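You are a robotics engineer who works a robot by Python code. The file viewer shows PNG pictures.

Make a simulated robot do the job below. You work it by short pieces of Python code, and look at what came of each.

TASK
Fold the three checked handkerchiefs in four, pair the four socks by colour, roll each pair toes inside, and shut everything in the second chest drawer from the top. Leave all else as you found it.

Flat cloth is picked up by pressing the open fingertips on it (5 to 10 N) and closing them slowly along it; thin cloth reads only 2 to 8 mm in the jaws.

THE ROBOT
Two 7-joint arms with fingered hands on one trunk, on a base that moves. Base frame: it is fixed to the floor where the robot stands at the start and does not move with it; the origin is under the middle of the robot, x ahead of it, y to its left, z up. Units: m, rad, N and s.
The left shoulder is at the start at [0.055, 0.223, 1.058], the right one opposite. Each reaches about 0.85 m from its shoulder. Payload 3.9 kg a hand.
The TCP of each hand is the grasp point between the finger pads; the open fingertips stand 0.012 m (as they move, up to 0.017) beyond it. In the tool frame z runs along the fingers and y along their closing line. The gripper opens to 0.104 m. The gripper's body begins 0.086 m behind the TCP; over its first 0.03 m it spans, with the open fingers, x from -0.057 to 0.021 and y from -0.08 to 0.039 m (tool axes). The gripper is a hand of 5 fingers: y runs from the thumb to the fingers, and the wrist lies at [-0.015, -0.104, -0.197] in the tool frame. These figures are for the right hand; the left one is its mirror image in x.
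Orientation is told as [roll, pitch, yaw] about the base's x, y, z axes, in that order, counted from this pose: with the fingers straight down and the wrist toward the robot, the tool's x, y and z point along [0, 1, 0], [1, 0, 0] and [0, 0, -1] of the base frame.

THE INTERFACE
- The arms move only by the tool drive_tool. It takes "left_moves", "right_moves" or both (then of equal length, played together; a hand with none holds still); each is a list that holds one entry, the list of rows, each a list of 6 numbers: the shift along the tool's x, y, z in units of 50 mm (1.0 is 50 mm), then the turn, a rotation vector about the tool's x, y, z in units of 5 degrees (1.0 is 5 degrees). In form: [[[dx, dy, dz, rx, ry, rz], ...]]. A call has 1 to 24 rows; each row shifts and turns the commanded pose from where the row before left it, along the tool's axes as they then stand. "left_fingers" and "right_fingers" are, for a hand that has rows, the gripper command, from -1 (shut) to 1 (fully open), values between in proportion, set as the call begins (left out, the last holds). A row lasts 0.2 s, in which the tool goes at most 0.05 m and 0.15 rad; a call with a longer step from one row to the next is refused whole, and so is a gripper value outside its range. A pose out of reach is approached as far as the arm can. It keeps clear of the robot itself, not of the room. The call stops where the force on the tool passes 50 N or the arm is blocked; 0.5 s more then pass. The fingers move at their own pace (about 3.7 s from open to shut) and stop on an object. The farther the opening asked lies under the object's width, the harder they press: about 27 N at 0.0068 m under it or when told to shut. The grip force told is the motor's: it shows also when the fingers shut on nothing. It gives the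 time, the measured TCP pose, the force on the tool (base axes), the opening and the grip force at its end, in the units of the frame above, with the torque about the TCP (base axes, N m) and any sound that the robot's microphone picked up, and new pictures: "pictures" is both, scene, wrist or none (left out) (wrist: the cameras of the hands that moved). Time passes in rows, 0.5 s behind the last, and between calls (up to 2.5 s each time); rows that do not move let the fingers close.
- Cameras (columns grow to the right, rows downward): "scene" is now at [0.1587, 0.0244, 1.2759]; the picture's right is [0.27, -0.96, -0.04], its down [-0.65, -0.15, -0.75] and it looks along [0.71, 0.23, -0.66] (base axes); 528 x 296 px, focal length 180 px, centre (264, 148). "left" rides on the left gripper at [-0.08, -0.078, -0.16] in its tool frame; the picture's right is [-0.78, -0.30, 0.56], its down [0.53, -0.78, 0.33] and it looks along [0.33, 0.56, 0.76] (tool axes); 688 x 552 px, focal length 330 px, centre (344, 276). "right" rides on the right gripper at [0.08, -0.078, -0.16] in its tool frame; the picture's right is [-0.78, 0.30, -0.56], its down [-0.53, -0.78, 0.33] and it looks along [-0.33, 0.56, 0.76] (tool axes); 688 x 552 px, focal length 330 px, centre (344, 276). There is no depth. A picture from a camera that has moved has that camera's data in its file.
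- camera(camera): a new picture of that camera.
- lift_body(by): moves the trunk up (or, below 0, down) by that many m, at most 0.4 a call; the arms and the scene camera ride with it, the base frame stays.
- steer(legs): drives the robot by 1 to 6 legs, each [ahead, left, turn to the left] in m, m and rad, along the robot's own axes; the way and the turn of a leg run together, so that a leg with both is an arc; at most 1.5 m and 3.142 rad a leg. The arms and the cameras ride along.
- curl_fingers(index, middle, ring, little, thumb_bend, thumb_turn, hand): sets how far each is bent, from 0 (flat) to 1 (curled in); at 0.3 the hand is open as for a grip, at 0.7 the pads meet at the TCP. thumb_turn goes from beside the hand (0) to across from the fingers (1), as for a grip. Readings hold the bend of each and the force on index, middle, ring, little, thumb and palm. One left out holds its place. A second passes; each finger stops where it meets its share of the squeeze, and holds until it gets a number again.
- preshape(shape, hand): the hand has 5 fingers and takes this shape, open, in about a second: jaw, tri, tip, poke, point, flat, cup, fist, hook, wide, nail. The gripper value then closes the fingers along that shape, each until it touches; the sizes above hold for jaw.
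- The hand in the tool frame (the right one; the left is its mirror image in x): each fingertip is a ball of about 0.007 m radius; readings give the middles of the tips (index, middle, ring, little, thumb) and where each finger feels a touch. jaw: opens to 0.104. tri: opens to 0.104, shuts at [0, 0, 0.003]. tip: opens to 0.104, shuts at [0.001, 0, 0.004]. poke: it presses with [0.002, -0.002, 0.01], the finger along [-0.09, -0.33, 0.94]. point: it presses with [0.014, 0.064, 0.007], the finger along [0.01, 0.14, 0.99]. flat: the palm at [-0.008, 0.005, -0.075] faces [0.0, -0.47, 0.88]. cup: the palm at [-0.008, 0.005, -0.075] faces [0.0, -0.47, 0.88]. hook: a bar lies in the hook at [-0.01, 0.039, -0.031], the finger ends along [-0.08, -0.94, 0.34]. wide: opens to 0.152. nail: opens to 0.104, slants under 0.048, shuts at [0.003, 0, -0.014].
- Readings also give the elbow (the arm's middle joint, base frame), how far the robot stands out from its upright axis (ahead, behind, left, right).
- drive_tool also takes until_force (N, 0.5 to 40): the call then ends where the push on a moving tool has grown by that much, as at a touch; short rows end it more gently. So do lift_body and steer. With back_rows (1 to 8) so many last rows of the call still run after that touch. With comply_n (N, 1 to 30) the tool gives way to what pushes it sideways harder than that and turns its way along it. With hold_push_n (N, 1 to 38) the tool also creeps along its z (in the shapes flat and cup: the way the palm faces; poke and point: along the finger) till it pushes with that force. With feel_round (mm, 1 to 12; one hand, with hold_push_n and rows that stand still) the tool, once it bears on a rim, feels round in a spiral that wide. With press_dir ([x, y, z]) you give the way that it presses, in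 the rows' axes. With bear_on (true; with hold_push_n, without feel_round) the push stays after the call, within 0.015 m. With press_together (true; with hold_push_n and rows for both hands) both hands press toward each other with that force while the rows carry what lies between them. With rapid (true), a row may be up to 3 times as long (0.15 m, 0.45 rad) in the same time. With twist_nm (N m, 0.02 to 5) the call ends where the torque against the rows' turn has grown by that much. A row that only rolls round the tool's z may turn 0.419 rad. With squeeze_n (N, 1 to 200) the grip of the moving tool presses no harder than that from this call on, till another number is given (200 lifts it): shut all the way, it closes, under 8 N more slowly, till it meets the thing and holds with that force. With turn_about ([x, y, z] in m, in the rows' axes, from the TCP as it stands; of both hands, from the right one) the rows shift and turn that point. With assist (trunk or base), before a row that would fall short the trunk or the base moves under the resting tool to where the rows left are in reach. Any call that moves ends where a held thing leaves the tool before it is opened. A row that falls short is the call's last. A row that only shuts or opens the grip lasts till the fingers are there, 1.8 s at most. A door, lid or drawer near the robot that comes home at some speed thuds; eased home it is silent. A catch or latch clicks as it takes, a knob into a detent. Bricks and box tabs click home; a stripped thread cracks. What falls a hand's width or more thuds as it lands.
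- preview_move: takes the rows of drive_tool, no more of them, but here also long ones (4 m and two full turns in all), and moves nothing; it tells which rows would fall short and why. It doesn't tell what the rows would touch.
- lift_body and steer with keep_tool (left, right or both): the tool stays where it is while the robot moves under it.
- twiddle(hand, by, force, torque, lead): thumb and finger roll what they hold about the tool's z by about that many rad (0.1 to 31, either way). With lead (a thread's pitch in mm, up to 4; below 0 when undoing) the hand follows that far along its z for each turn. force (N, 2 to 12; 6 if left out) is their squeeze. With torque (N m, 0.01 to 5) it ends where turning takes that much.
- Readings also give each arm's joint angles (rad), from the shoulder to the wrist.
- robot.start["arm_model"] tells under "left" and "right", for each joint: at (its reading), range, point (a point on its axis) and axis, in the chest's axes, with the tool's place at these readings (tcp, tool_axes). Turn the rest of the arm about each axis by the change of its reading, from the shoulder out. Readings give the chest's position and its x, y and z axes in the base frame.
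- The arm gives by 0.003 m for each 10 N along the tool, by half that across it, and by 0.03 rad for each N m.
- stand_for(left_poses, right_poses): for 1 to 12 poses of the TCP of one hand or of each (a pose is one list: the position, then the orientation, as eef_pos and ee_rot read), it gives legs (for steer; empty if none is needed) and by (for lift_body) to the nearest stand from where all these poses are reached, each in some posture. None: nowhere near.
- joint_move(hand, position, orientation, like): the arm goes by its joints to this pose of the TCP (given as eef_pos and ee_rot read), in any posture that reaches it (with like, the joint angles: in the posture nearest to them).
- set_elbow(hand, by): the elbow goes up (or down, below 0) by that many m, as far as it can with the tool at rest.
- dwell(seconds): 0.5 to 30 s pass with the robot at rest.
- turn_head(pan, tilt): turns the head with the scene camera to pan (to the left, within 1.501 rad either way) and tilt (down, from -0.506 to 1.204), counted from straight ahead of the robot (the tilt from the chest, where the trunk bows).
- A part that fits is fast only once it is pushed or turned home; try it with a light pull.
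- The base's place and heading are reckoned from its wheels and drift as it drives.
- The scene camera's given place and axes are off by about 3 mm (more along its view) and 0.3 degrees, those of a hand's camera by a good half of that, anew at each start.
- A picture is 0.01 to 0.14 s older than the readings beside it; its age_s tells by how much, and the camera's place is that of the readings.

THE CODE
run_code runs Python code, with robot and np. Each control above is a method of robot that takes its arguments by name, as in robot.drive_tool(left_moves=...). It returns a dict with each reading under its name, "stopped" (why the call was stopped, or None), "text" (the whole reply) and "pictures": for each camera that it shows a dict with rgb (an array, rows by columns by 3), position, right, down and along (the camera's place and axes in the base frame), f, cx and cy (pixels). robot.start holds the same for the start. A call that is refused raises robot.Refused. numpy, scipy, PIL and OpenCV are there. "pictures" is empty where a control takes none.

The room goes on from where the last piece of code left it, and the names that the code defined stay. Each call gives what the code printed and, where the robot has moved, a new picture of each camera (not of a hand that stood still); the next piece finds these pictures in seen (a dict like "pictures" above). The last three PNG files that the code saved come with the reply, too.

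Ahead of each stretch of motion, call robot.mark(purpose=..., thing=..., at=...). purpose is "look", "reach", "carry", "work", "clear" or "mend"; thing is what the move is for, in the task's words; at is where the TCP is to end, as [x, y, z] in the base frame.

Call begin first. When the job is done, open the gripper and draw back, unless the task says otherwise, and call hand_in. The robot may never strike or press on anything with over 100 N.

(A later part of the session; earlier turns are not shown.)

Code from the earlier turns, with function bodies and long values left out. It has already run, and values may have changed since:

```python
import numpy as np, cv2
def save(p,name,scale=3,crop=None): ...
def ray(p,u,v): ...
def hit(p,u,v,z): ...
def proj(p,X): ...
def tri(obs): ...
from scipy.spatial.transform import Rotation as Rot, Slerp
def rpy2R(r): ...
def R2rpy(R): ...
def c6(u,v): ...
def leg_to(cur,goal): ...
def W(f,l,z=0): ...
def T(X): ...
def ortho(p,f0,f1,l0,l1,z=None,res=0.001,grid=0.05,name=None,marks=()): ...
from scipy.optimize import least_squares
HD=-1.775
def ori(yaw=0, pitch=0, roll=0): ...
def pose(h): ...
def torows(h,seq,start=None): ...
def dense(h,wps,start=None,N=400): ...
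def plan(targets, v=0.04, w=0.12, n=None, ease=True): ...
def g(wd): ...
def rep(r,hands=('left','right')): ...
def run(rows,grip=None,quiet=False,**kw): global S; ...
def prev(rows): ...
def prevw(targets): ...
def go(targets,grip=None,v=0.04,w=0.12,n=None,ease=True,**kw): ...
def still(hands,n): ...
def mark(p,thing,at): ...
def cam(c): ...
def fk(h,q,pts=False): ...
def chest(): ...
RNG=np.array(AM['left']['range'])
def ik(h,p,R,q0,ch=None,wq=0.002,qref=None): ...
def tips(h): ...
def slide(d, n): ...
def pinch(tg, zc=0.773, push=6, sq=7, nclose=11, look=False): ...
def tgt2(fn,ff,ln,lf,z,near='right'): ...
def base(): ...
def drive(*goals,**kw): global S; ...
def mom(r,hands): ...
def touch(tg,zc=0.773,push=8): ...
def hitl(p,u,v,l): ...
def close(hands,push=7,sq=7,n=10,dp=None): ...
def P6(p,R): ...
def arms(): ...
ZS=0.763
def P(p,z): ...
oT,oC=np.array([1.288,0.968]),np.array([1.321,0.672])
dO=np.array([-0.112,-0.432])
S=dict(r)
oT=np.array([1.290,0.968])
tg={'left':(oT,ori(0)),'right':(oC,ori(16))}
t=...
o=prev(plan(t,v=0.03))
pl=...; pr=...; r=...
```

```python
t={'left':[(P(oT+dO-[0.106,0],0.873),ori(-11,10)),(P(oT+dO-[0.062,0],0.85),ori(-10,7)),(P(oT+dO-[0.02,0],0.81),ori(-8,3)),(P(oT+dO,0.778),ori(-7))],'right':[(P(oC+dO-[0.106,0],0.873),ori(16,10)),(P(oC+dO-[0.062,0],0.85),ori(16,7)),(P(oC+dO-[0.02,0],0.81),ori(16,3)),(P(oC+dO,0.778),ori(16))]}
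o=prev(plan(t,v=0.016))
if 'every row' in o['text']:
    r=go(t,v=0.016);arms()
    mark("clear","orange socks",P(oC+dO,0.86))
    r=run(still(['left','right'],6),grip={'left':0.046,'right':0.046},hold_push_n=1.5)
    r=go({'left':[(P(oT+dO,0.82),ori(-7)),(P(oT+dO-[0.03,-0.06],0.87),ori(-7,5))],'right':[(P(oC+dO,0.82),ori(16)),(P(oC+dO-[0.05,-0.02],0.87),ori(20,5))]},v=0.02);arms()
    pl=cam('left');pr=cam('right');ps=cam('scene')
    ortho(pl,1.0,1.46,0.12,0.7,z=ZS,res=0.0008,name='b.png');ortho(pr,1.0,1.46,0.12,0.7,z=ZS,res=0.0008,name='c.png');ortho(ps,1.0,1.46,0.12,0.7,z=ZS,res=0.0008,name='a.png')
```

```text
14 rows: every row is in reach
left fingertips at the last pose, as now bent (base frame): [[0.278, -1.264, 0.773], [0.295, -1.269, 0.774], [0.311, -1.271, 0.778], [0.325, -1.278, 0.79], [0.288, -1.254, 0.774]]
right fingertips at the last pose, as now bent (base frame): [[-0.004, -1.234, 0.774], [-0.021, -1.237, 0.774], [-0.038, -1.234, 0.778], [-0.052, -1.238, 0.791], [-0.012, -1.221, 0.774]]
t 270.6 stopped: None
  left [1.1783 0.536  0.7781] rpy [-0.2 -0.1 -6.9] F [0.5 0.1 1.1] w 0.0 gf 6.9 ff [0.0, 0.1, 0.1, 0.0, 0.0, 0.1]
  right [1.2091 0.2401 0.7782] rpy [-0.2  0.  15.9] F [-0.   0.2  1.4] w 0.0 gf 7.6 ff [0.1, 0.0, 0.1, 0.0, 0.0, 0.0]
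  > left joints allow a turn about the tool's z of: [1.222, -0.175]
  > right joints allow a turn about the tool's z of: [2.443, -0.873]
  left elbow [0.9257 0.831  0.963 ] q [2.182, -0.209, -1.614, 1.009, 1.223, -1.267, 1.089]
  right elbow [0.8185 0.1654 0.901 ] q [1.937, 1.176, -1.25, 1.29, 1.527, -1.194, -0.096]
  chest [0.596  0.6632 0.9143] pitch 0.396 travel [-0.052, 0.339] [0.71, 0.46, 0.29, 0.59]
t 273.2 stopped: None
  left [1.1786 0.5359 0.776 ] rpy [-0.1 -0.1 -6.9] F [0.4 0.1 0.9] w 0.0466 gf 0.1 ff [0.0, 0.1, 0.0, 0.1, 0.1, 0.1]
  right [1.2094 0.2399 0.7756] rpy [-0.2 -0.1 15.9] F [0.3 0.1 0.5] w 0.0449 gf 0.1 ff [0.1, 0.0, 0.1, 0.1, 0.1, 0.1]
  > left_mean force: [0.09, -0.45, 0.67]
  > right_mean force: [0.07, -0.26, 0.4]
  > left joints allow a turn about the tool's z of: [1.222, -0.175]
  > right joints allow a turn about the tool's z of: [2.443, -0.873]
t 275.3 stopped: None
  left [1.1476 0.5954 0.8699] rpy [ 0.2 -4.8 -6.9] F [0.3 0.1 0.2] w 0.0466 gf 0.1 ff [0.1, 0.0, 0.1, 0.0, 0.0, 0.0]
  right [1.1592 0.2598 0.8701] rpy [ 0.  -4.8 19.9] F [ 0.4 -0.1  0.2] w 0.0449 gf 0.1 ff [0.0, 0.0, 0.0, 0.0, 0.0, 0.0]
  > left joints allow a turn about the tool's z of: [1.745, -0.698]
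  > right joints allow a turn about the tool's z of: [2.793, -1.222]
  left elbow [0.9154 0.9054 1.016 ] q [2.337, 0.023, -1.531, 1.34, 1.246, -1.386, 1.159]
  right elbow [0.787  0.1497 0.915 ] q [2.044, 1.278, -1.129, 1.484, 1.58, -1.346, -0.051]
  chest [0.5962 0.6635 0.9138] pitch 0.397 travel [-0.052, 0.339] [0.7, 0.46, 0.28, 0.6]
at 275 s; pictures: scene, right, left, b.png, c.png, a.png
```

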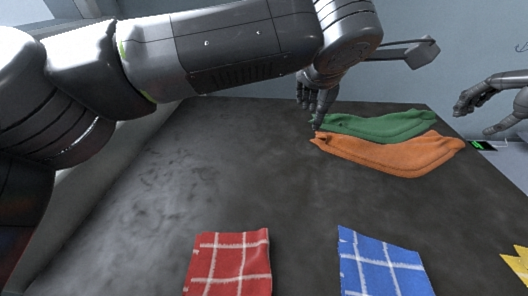

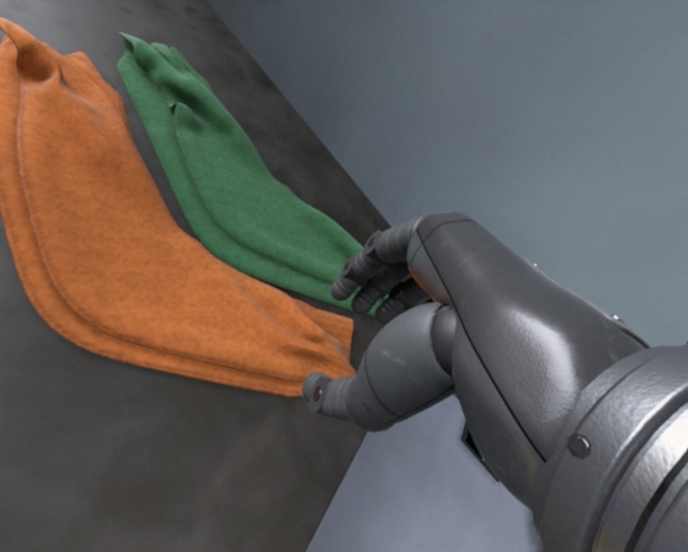

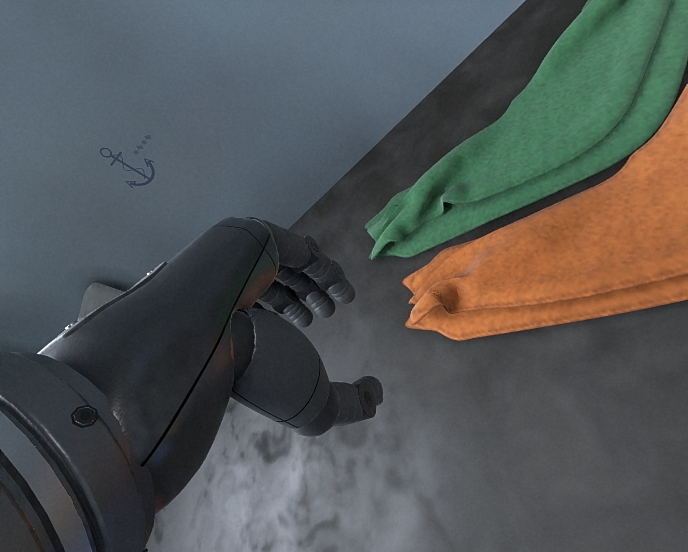

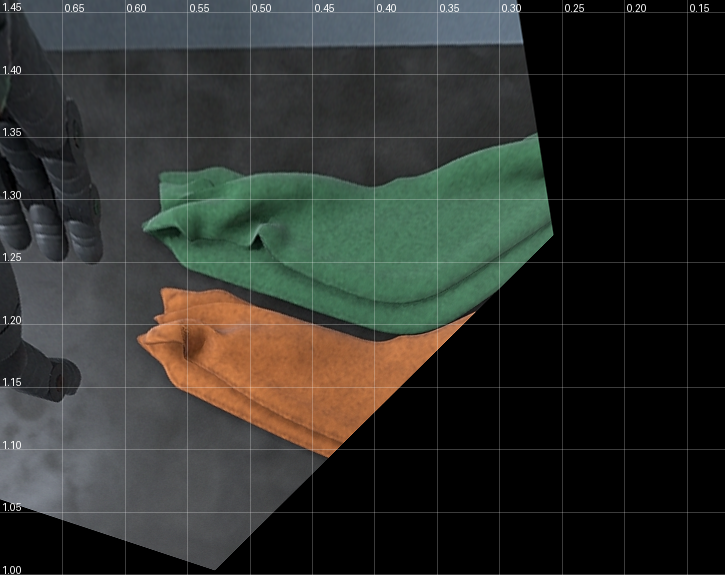

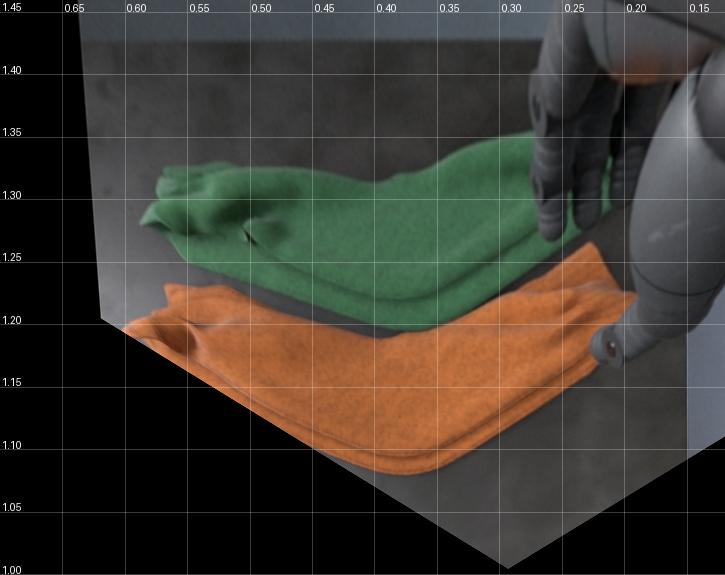

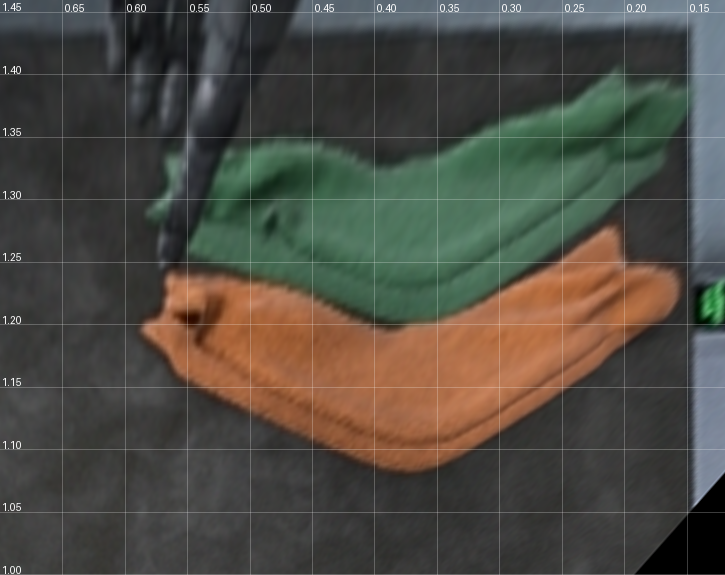

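```python
def dvec(yaw): return -np.array([np.cos(np.radians(yaw)),np.sin(np.radians(yaw))])
c0=np.array([1.178,0.547]);Y=70;d=dvec(Y)
park=((1.12,0.86,0.93),ori(-10,5))
c1=c0+[-0.04,0.06]
prevw({'right':[(P(c0+0.08*d,0.85),ori(55)),(P(c0,0.776),ori(Y)),(P(c1,0.81),ori(Y+5)),(P(c1+0.075*d,0.79),ori(Y+5,50)),(P(c1+0.1*d,0.83),ori(Y+5,50)),(P(c1,0.785),ori(Y+5,-40)),(P(c1+0.2*d,0.79),ori(Y+10,55))]})
prevw({'right':[(P((1.1,0.55),0.85),ori(80)),(P((1.08,0.6),0.785),ori(100,-40)),(P((1.08,0.5),0.79),ori(100,55)),(P((1.08,0.4),0.785),ori(110,0)),(P((1.1,0.35),0.79),ori(110,50))]})
```

```text
7 rows: right hand would fall short: row 6, 7 (row 6: the arm would meet the other arm; short by 0.029 m and 0.419 rad; another posture of the arm reaches the last pose; with assist the robot looks for a place from which the rows are in reach)
right fingertips at the last pose, as now bent (base frame): [[0.215, -1.134, 0.813], [0.209, -1.15, 0.813], [0.2, -1.164, 0.816], [0.186, -1.175, 0.825], [0.179, -1.126, 0.764]]
5 rows: right hand would fall short: row 2, 3, 5 (row 2: the arm would meet the other arm; short by 0.043 m and 0.401 rad; the last pose is in reach with the trunk moved by -0.05 m; with assist the robot looks for a place from which the rows are in reach)
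right fingertips at the last pose, as now bent (base frame): [[0.141, -1.138, 0.811], [0.144, -1.155, 0.811], [0.144, -1.172, 0.814], [0.138, -1.188, 0.824], [0.103, -1.15, 0.765]]
at 275 s; pictures: scene
```

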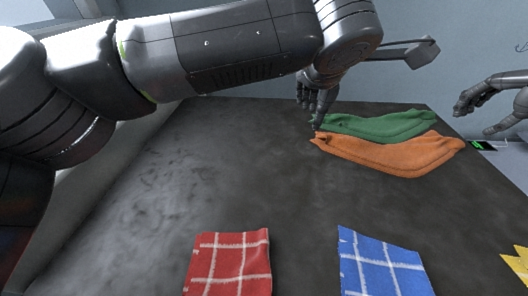

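```python
mark("reach","orange socks' toes",P(c0,0.777))
t={'left':[((1.13,0.76,0.92),ori(-9,5)),park],'right':[(P(c0+0.09*d,0.85),ori(55)),(P(c0,0.80),ori(Y))]}
o=prev(plan(t,v=0.03))
if 'every row' in o['text']:
    r=go(t,grip={'right':0.042},v=0.03);arms()
    pr=cam('right');ps=cam('scene')
    ortho(pr,1.05,1.3,0.38,0.7,z=0.765,res=0.0005,name='a.png',marks=tips('right')[[0,1,2,4]]);save(ps,'b.png',5,(230,60,450,190))
```

```text
12 rows: every row is in reach
left fingertips at the last pose, as now bent (base frame): [[0.599, -1.298, 0.928], [0.615, -1.304, 0.928], [0.63, -1.311, 0.932], [0.644, -1.317, 0.944], [0.628, -1.243, 0.924]]
right fingertips at the last pose, as now bent (base frame): [[0.326, -1.274, 0.797], [0.317, -1.289, 0.797], [0.309, -1.304, 0.801], [0.303, -1.318, 0.813], [0.271, -1.247, 0.798]]
t 278.9 stopped: None
  left [1.1209 0.8609 0.9299] rpy [ 0.1 -5.  -9.8] F [0.2 0.2 0.5] w 0.0466 gf 0.1 ff [0.0, 0.0, 0.0, 0.0, 0.0, 0.0]
  right [1.1777 0.5472 0.8017] rpy [ 0.   0.  69.8] F [0.2 0.  0.2] w 0.0423 gf 0.1 ff [0.0, 0.0, 0.0, 0.0, 0.0, 0.0]
  > left joints allow a turn about the tool's z of: [1.92, -2.269]
  > right joints allow a turn about the tool's z of: [3.316, -1.047]
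  left elbow [0.8251 1.1145 1.003 ] q [2.381, 0.731, -1.415, 1.691, 1.435, -1.401, 0.74]
  right elbow [0.9256 0.2693 0.902 ] q [1.96, 0.717, -1.208, 1.372, 1.78, -1.335, -0.476]
  chest [0.5966 0.6657 0.9136] pitch 0.398 travel [-0.052, 0.339] [0.73, 0.46, 0.5, 0.5]
at 279 s; pictures: scene, right, left, a.png, b.png
```

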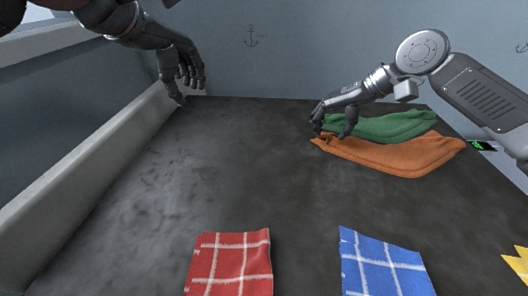

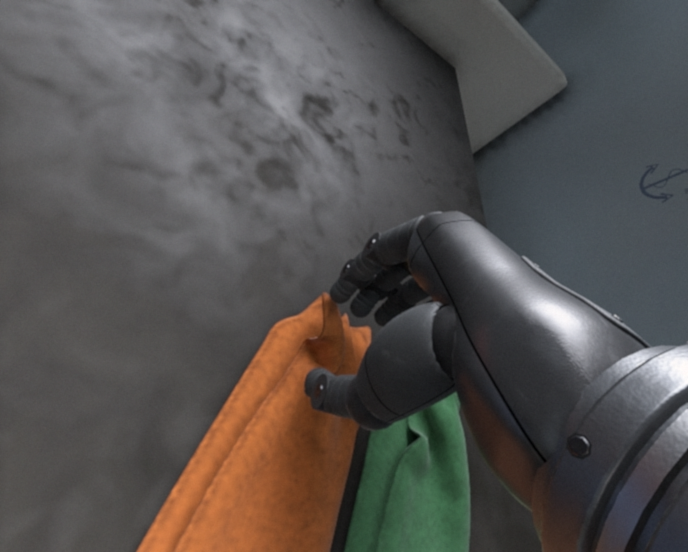

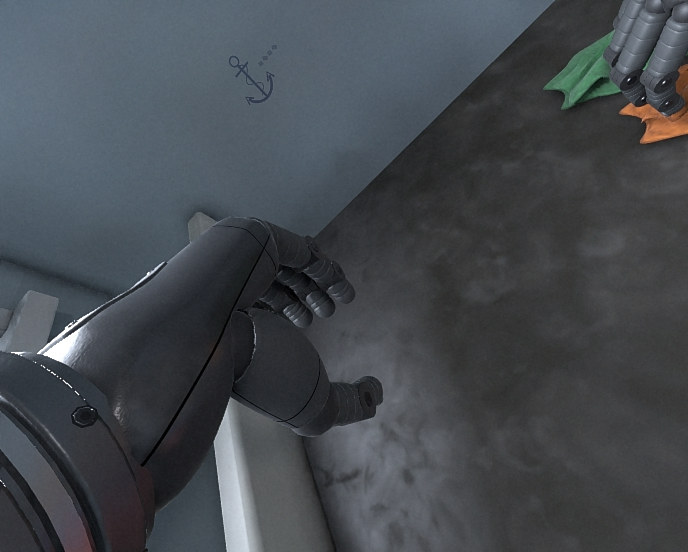

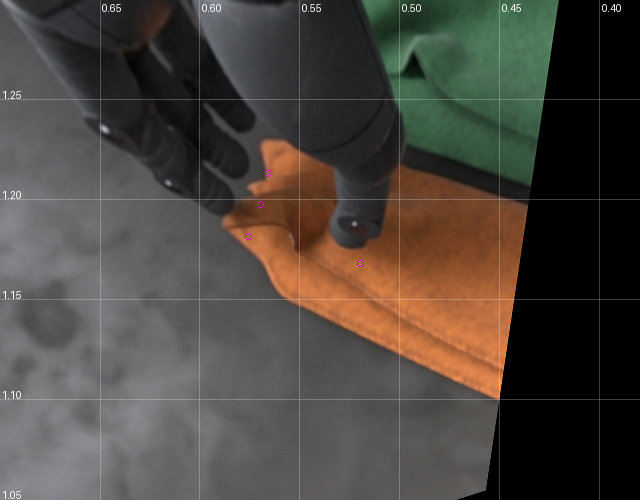

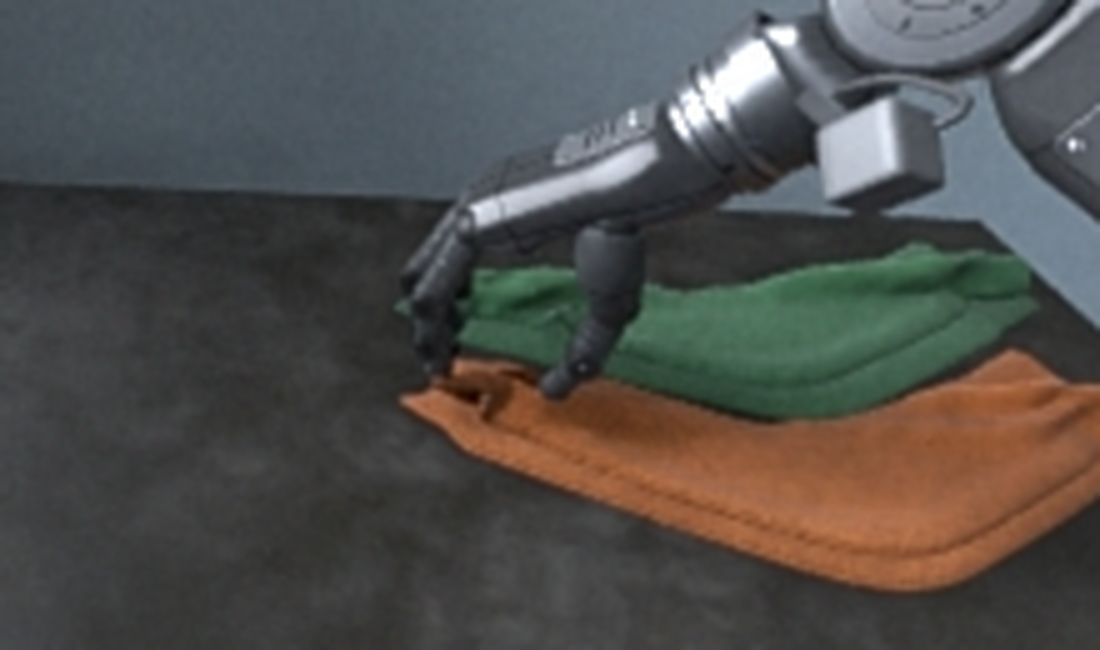

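```python
c0=np.array([1.182,0.544])
tg={'right':(c0,ori(Y))}
go({'right':[(P(c0,0.785),ori(Y))]},n=2,quiet=True)
r=touch(tg,zc=0.7745,push=6)
mark("work","roll orange socks",P(c0+[-0.04,0.06]+0.075*d,0.79))
r=close(['right'],push=6,sq=7,n=9)
def side(name='a.png',c=None,half=(55,36),scale=9):
    p=cam('scene');c=pose('right')[0] if c is None else W(*c);u,v=proj(p,c)
    save(p,name,scale,(int(u-half[0]),int(v-half[1]),int(u+half[0]),int(v+half[1])));return p
ps=side();save(cam('right'),'b.png',3,(170,230,450,500))
```

```text
t 281.1 stopped: None
  right [1.182  0.5444 0.7745] rpy [-0.1  0.1 69.8] F [-0.2 -0.2 10. ] w 0.0423 gf 0.1 ff [0.0, 0.1, 0.1, 0.1, 0.0, 0.1]
  > left_mean force: [-0.19, -0.24, 0.18]
  > right_mean force: [-0.34, 0.32, 9.19]
  > right joints allow a turn about the tool's z of: [3.316, -1.222]
  right Fz 10.0 M tool [ 0.28  0.   -0.05] tip z [0.7705 0.77   0.7743 0.7866 0.7717]
t 285.3 stopped: None
  right [1.1825 0.5448 0.7759] rpy [-0.1 -0.1 69.8] F [-0.3 -0.1  6. ] w 0.0 gf 7.4 ff [0.0, 0.0, 0.0, 0.0, 0.1, 0.1]
  > left_mean force: [-0.16, -0.19, 0.24]
  > right_mean force: [0.28, 0.07, 5.91]
  > right joints allow a turn about the tool's z of: [3.316, -1.047]
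right [[0.0045, 0.0011, 0.004], [-0.0109, 0.0017, 0.0049], [-0.0006, -0.0162, 0.0038]]
at 285 s; pictures: scene, right, a.png, b.png
```

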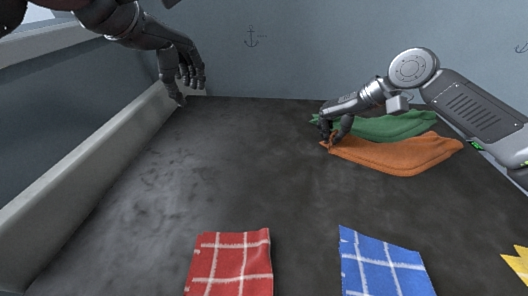

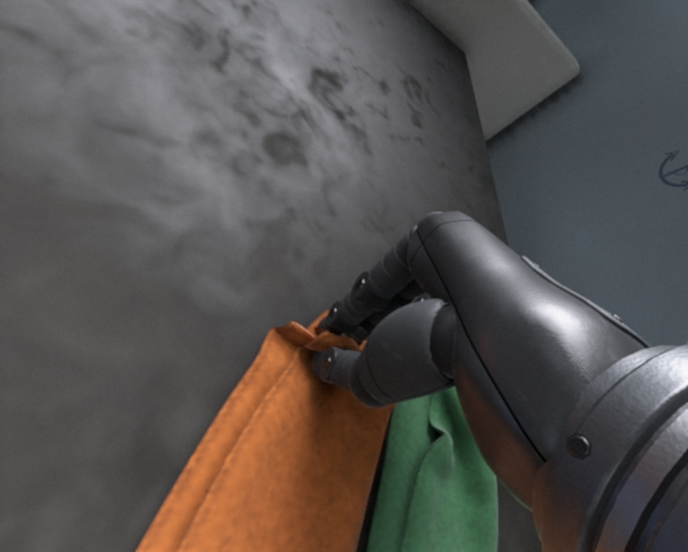

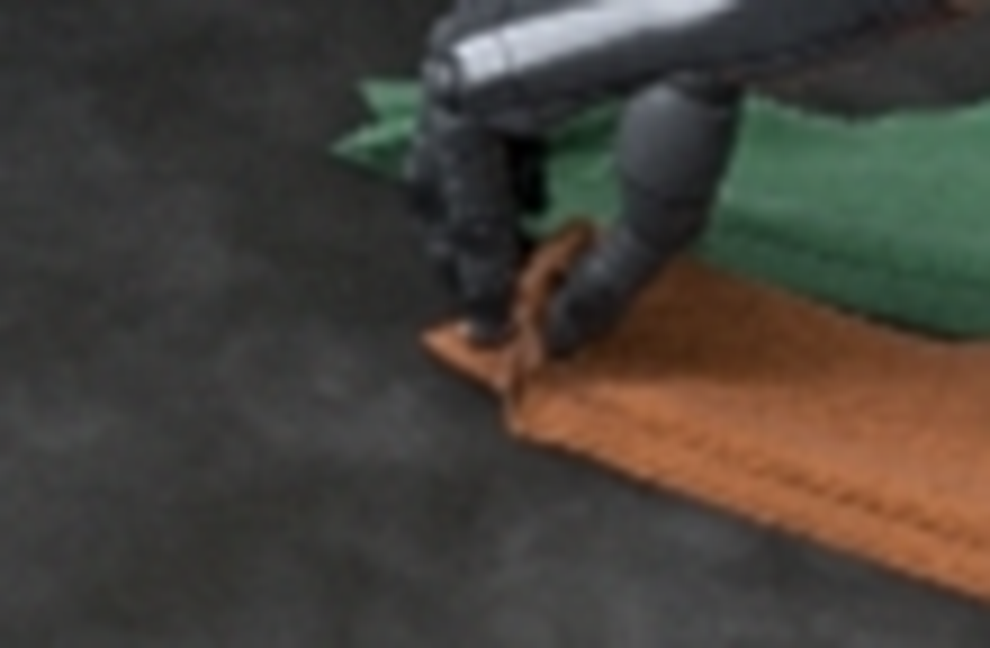

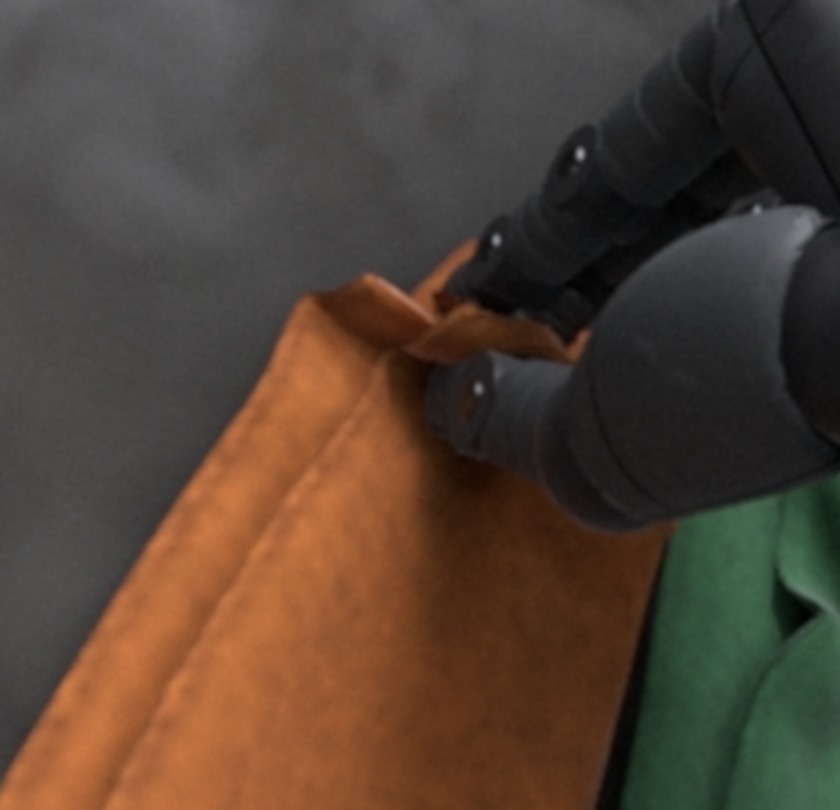

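```python
c1=c0+[-0.03,0.06]
r=go({'right':[(P(c0+[-0.003,0.004],0.80),ori(Y)),(P(c1,0.825),ori(Y+6,5))]},v=0.014)
ps=side();pr=cam('right');save(pr,'b.png',2,(100,200,500,552));ortho(ps,1.0,1.46,0.12,0.7,z=ZS,res=0.0008,name='c.png')
```

```text
t 287.4 stopped: None
  right [1.1517 0.6032 0.8217] rpy [ 0.3 -5.  76.3] F [ 0.1 -0.2  0.2] w 0.0 gf 7.3 ff [0.0, 0.0, 0.0, 0.0, 0.0, 0.0]
  > right joints allow a turn about the tool's z of: [3.491, -1.222]
at 288 s; pictures: scene, right, a.png, b.png, c.png
```

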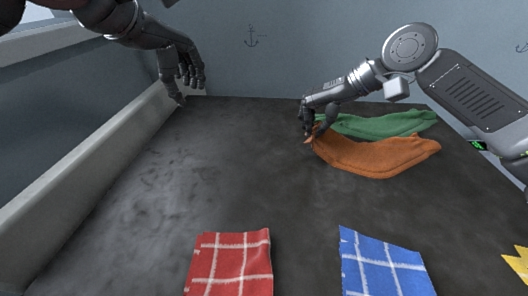

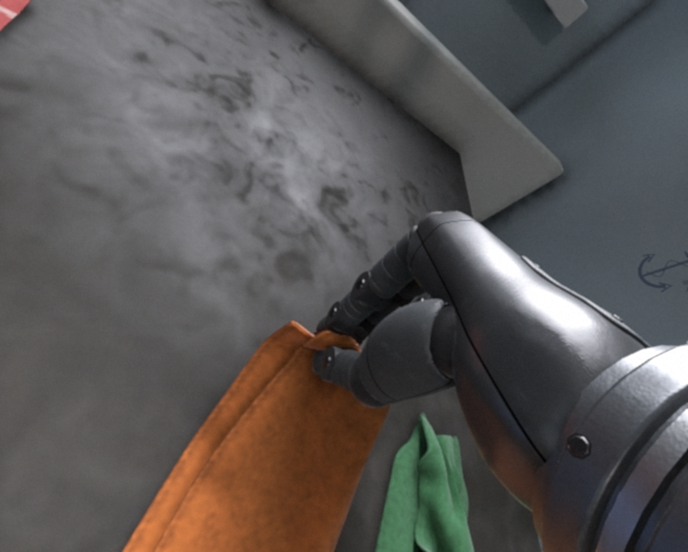

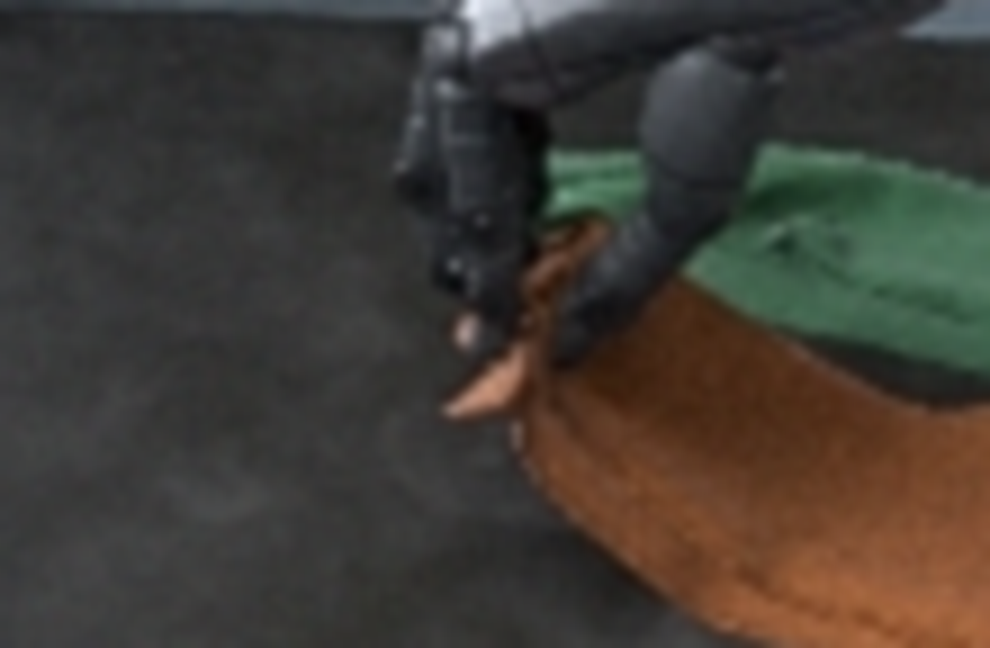

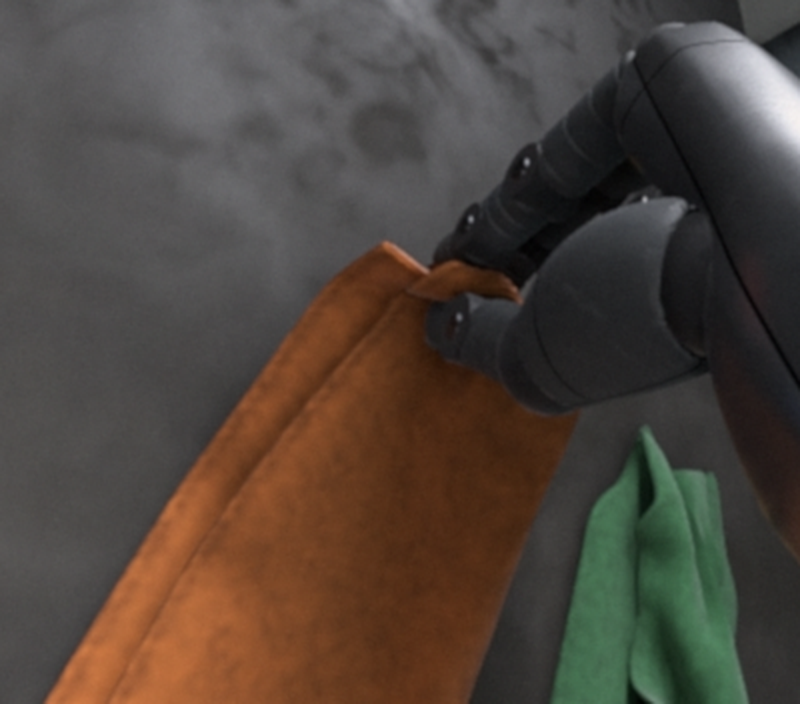

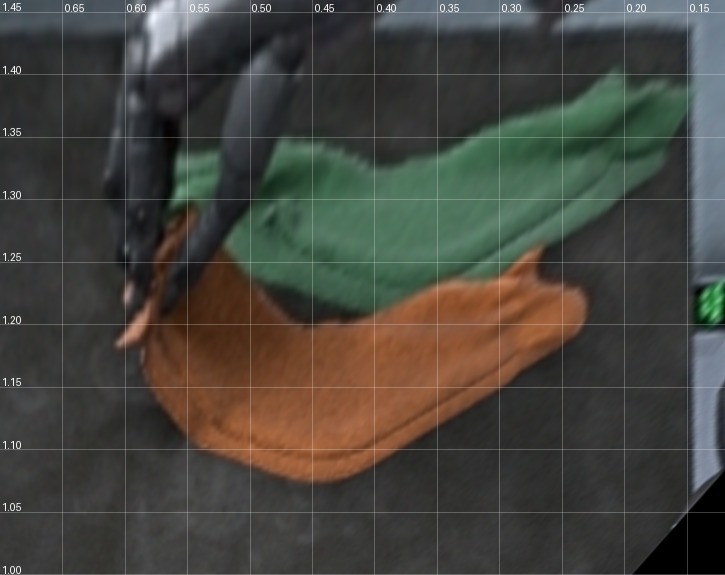

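```python
r=robot.set_elbow(hand='right',by=0.10);S=dict(r);arms()
Y=84;d=dvec(Y);c1=T(S['right_eef_pos'])[:2]
t={'right':[(P(c1+0.03*d,0.826),ori(Y-3,22)),(P(c1+0.058*d,0.808),ori(Y,40)),(P(c1+0.072*d,0.789),ori(Y,50))]}
o=prev(plan(t,v=0.012))
if 'every row' in o['text'] and T(S['right_elbow'])[2]>0.98:
    r=go(t,v=0.012);arms()
    ps=side();pr=cam('right');save(pr,'b.png',2,(100,200,500,552))
```

```text
left elbow [0.8261 1.1147 1.003 ] q [2.382, 0.731, -1.415, 1.691, 1.435, -1.403, 0.74]
  right elbow [0.912  0.2757 0.994 ] q [2.365, 0.691, -1.822, 1.445, 2.278, -0.986, -0.637]
  chest [0.5969 0.6658 0.9132] pitch 0.399 travel [-0.052, 0.339] [0.7, 0.46, 0.5, 0.49]
9 rows: every row is in reach
right fingertips at the last pose, as now bent (base frame): [[0.294, -1.225, 0.788], [0.29, -1.24, 0.787], [0.28, -1.255, 0.788], [0.268, -1.267, 0.798], [0.282, -1.227, 0.775]]
t 291.5 stopped: None
  right [1.145  0.5314 0.7895] rpy [ -0.4 -49.9  83.9] F [-0.6  0.5  2.4] w 0.0 gf 7.5 ff [0.0, 0.1, 0.1, 0.1, 0.0, 0.1]
  > right joints allow a turn about the tool's z of: [0.873, -1.92]
  left elbow [0.8261 1.1147 1.002 ] q [2.382, 0.73, -1.414, 1.691, 1.435, -1.403, 0.74]
  right elbow [0.8522 0.2    0.819 ] q [1.511, 0.984, -1.047, 1.419, 2.758, -1.021, -1.447]
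  chest [0.5966 0.6654 0.9128] pitch 0.399 travel [-0.052, 0.339] [0.69, 0.46, 0.5, 0.56]
at 292 s; pictures: scene, right, a.png, b.png
```

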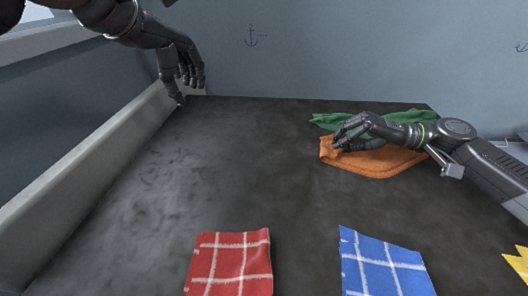

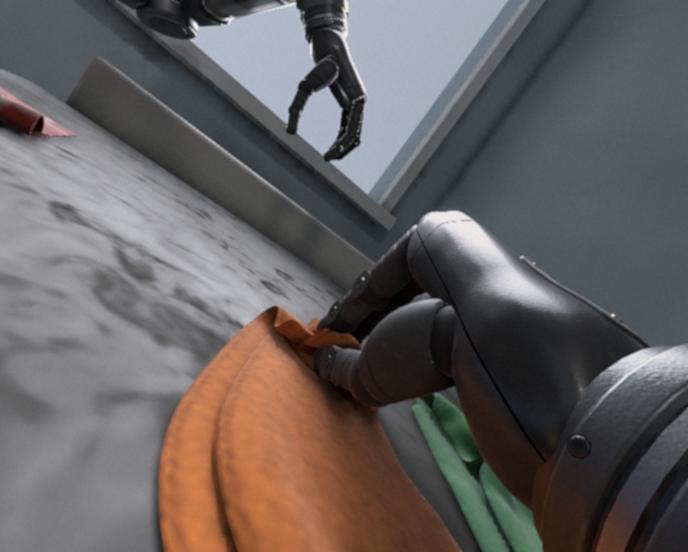

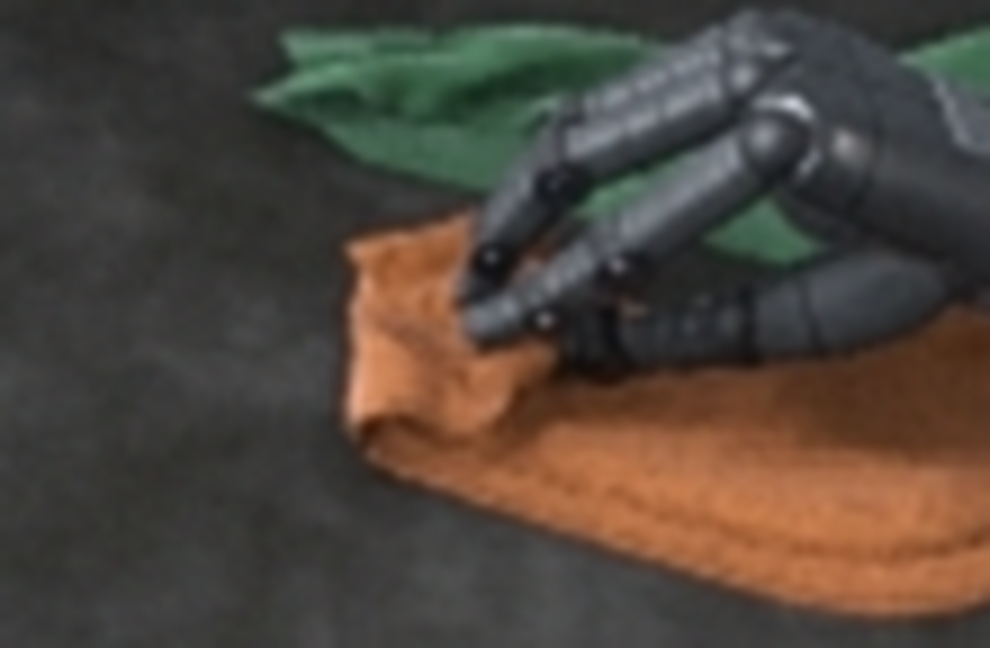

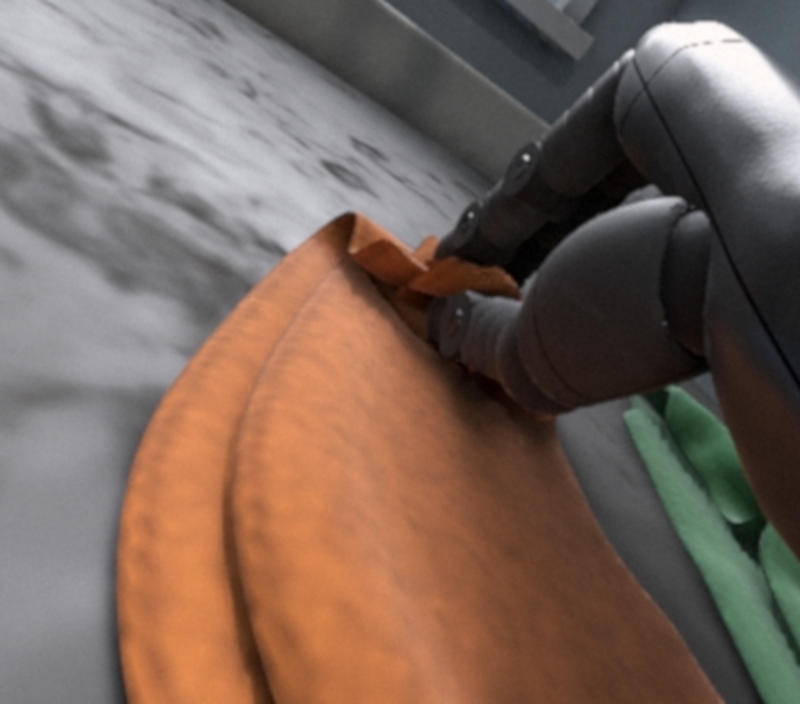

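```python
cz=[0.914,1.074,1.257];cx=[0.090,0.018,-0.026];cp=[0.398,0.146,0.003]
def chest_at(f_,l_,hd,z):
    x=np.polyval(np.polyfit(cz,cx,2),z);pt=np.polyval(np.polyfit(cz,cp,2),z)
    Rz=Rot.from_euler('z',HD+np.radians(hd)).as_matrix()
    return W(f_,l_,z)+Rz@[x,0,0],Rz@Rot.from_euler('y',pt).as_matrix()
def family(h,p,R,ch,q0):
    # sweep joint 3 (the elbow's swing); returns (elbow in table frame, q) of the feasible postures
    out=[];c,C=ch;pc=C.T@(p-c);Rc=C.T@R;q=np.array(q0,float)
    for q3 in np.arange(-0.4,-2.5,-0.25):
        def res(x):
            qq=np.r_[x[:2],q3,x[2:]];a,B=fk(h,qq);return np.r_[a-pc,0.2*Rot.from_matrix(B@Rc.T).as_rotvec()]
        o=least_squares(res,np.r_[q[:2],q[3:]],max_nfev=25)
        if np.linalg.norm(o.fun)<2e-3:
            q=np.r_[o.x[:2],q3,o.x[2:]]
            m=np.min(np.minimum(q-RNG[:,0],RNG[:,1]-q)[[0,1,2,4,5,6]])
            if m>0.05 and q[3]>0.3: out.append((T(C@fk(h,q,True)[2][3]+c),q.copy()))
    return out
poses=[((1.145,0.58,0.777),ori(84,0)),((1.145,0.58,0.785),ori(84,-35)),((1.145,0.50,0.79),ori(84,50)),((1.10,0.50,0.79),ori(100,50))]
for st in [(0.51,0.66,5,1.07),(0.51,0.62,25,1.07),(0.51,0.62,25,1.15),(0.50,0.6,40,1.12)]:
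    print('stand',st)
    for p_,R_ in poses:
        fam=family('right',W(*p_),R_,chest_at(*st),[1.3,0.7,-0.6,1.2,1.8,-1.1,-0.7])
        print('   ',[(round(e[2],2),round(q[3],1),round(q[4],1),round(q[5],1)) for e,q in fam].__repr__().replace('np.float64',''))
```

```text
stand (0.51, 0.66, 5, 1.07)
    [((0.9), (1.0), (1.1), (-1.6)), ((0.92), (1.0), (1.3), (-1.5)), ((0.94), (1.0), (1.5), (-1.3)), ((0.97), (1.0), (1.7), (-1.2)), ((1.0), (1.0), (1.9), (-1.1)), ((1.03), (1.0), (2.1), (-1.0)), ((1.06), (1.0), (2.4), (-0.9)), ((1.08), (1.0), (2.6), (-0.9))]
    [((0.94), (0.7), (0.4), (-1.8)), ((0.96), (0.7), (0.7), (-1.8)), ((0.97), (0.7), (0.9), (-1.7)), ((0.99), (0.7), (1.1), (-1.6)), ((1.02), (0.7), (1.4), (-1.5)), ((1.04), (0.7), (1.6), (-1.4)), ((1.06), (0.7), (1.9), (-1.3)), ((1.09), (0.7), (2.1), (-1.3)), ((1.1), (0.7), (2.4), (-1.2))]
    [((0.9), (0.6), (2.1), (-1.6)), ((0.91), (0.6), (2.4), (-1.5)), ((0.92), (0.6), (2.6), (-1.5)), ((0.93), (0.6), (2.8), (-1.4))]
    []
stand (0.51, 0.62, 25, 1.07)
    [((0.89), (1.4), (1.4), (-1.4)), ((0.93), (1.4), (1.5), (-1.3)), ((0.96), (1.4), (1.6), (-1.2)), ((0.99), (1.4), (1.8), (-1.1)), ((1.01), (1.4), (1.9), (-1.0)), ((1.04), (1.4), (2.0), (-0.9)), ((1.06), (1.4), (2.2), (-0.8)), ((1.09), (1.4), (2.3), (-0.7)), ((1.12), (1.4), (2.6), (-0.6))]
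    [((0.92), (1.2), (0.9), (-1.9)), ((0.95), (1.2), (1.1), (-1.8)), ((0.98), (1.2), (1.3), (-1.6)), ((1.01), (1.2), (1.4), (-1.5)), ((1.05), (1.2), (1.6), (-1.4)), ((1.08), (1.2), (1.7), (-1.3)), ((1.11), (1.2), (1.9), (-1.2)), ((1.14), (1.2), (2.1), (-1.1))]
    [((0.9), (1.1), (2.7), (-1.2))]
    [((0.9), (1.0), (2.6), (-1.5)), ((0.92), (1.0), (2.7), (-1.5))]
stand (0.51, 0.62, 25, 1.15)
    [((0.95), (1.2), (1.3), (-1.3)), ((0.98), (1.2), (1.5), (-1.2)), ((1.0), (1.2), (1.6), (-1.1)), ((1.03), (1.2), (1.8), (-1.0)), ((1.06), (1.2), (1.9), (-0.9)), ((1.08), (1.2), (2.1), (-0.8)), ((1.11), (1.2), (2.3), (-0.7)), ((1.13), (1.2), (2.5), (-0.6))]
    [((0.96), (1.0), (0.5), (-1.7)), ((0.98), (1.0), (0.8), (-1.7)), ((1.01), (1.0), (1.0), (-1.6)), ((1.03), (1.0), (1.2), (-1.5)), ((1.06), (1.0), (1.4), (-1.4)), ((1.09), (1.0), (1.5), (-1.3)), ((1.11), (1.0), (1.7), (-1.2)), ((1.14), (1.0), (1.9), (-1.1)), ((1.16), (1.0), (2.2), (-1.0))]
    [((0.95), (0.6), (2.5), (-1.4)), ((0.97), (0.6), (2.7), (-1.4))]
    [((0.96), (0.5), (2.3), (-1.8)), ((0.97), (0.5), (2.5), (-1.7)), ((0.98), (0.5), (2.7), (-1.7))]
stand (0.5, 0.6, 40, 1.12)
    [((0.99), (1.5), (1.6), (-1.1)), ((1.02), (1.5), (1.7), (-1.0)), ((1.04), (1.5), (1.8), (-0.9)), ((1.06), (1.5), (1.9), (-0.8)), ((1.07), (1.5), (2.0), (-0.8)), ((1.09), (1.5), (2.1), (-0.7)), ((1.1), (1.5), (2.2), (-0.7)), ((1.12), (1.5), (2.3), (-0.6)), ((1.13), (1.5), (2.4), (-0.6))]
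    [((0.94), (1.3), (0.9), (-1.8)), ((0.97), (1.3), (1.1), (-1.7)), ((1.0), (1.3), (1.2), (-1.6)), ((1.03), (1.3), (1.3), (-1.5)), ((1.06), (1.3), (1.4), (-1.4)), ((1.08), (1.3), (1.6), (-1.3)), ((1.11), (1.3), (1.7), (-1.2)), ((1.13), (1.3), (1.8), (-1.1)), ((1.16), (1.3), (1.9), (-1.0))]
    []
    []
at 292 s; pictures: none, as the robot has not moved
```

```python
r=robot.lift_body(by=0.125,keep_tool='both');S=dict(r);rep(r);arms()
drive((0.507,0.64,15),keep_tool='both');arms()
r=robot.turn_head(pan=-0.3,tilt=0.62);S=dict(r)
ps=r['pictures']['scene'];ortho(ps,0.74,1.46,0.12,1.08,name='c.png');side()
```

```text
t 294.0 stopped: None
  left [1.1211 0.86   0.9281] rpy [ -0.3  -5.  -10.3] F [ 0.5 -0.2  0.1] w 0.0466 gf 0.2 ff [0.0, 0.0, 0.1, 0.0, 0.0, 0.1]
  right [1.1446 0.5316 0.7881] rpy [ -0.2 -49.9  83.9] F [-0.4  0.3  3. ] w 0.0 gf 7.4 ff [0.0, 0.0, 0.0, 0.0, 0.0, 0.0]
  left elbow [0.7838 1.1069 1.099 ] q [1.92, 0.714, -1.63, 1.634, 1.23, -1.051, 0.771]
  right elbow [0.8423 0.2868 0.918 ] q [1.199, 0.623, -1.131, 0.738, 2.784, -1.3, -1.815]
  chest [0.5291 0.6595 1.0583] pitch 0.167 travel [-0.177, 0.214] [0.69, 0.42, 0.49, 0.47]
base [ 0.5086  0.6385 14.8396] None [0.72, 0.42, 0.42, 0.54]
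  left elbow [0.7562 1.0726 1.099 ] q [1.892, 0.482, -1.604, 1.431, 1.299, -0.998, 0.621]
  right elbow [0.8483 0.2431 0.922 ] q [1.044, 0.901, -1.049, 1.012, 2.868, -1.155, -1.833]
  chest [0.5263 0.642  1.0586] pitch 0.167 travel [-0.177, 0.215] [0.72, 0.42, 0.42, 0.54]
at 298 s; pictures: scene, c.png, a.png
```

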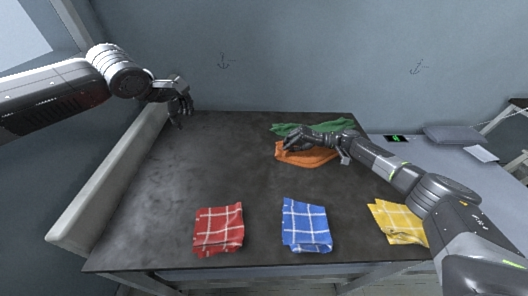

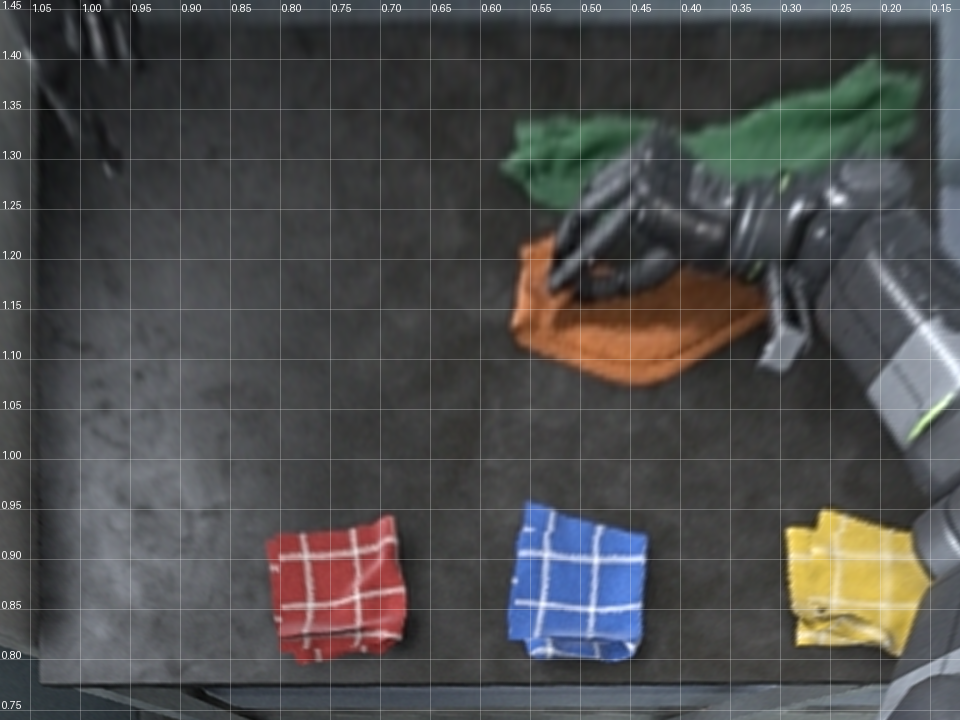

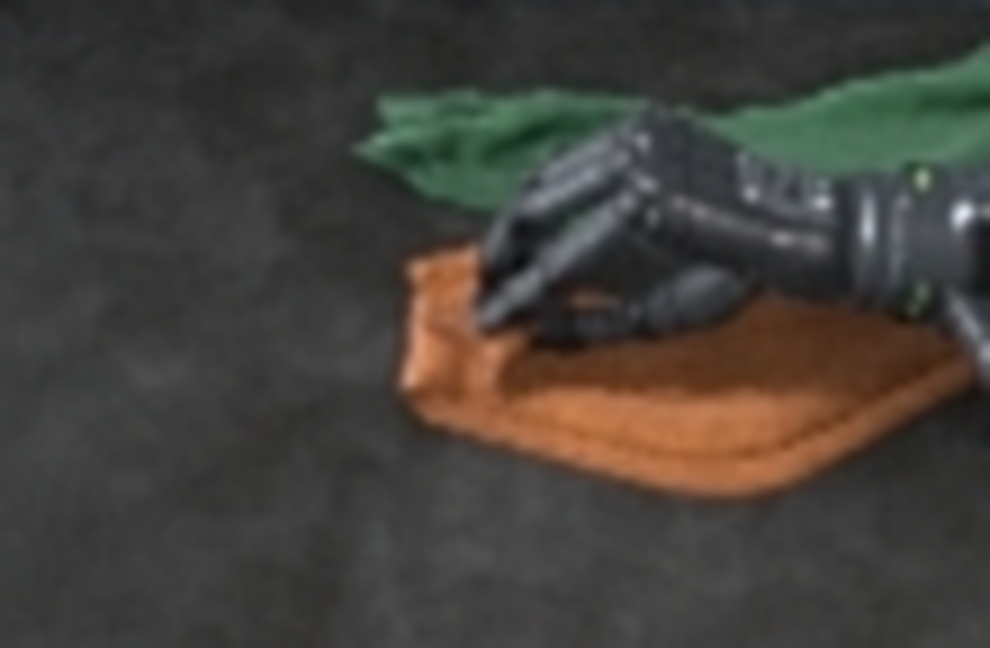

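```python
c2=T(S['right_eef_pos'])[:2]
def release(c,Y,z,wd=0.016,pitch=50,back=0.03):
    d=dvec(Y)
    rows=plan({'right':[(P(c+0.003*d,z+0.004),ori(Y,pitch))]},n=1);rows['right']+=[[0.]*6]
    run(rows,grip={'right':wd},quiet=True)
    return go({'right':[(P(c+back*d,z+0.012),ori(Y,pitch-5)),(P(c+back*d,z+0.045),ori(Y,25)),(P(c-0.03*d,0.83),ori(Y,0))]},v=0.02,w=0.14)
r=release(c2,Y,0.788);arms()
ps=side(c=(1.15,0.54,0.77));pr=cam('right');save(pr,'b.png',2,(100,200,500,552));ortho(pr,1.03,1.28,0.38,0.7,z=0.77,res=0.0005,name='c.png',marks=tips('right')[[0,1,2,4]])
```

```text
t 303.0 stopped: None
  right [1.1468 0.5596 0.8307] rpy [ 0.1 -0.3 83.9] F [0.4 0.1 0. ] w 0.0162 gf 0.0 ff [0.0, 0.1, 0.1, 0.0, 0.0, 0.0]
  > right joints allow a turn about the tool's z of: [3.665, -1.047]
  left elbow [0.7562 1.0726 1.099 ] q [1.89, 0.482, -1.604, 1.431, 1.297, -0.998, 0.625]
  right elbow [0.9014 0.2776 1.008 ] q [1.517, 0.819, -1.274, 1.274, 1.862, -1.201, -0.85]
  chest [0.5263 0.6421 1.0591] pitch 0.166 travel [-0.177, 0.215] [0.72, 0.42, 0.42, 0.52]
at 303 s; pictures: scene, right, a.png, b.png, c.png
```

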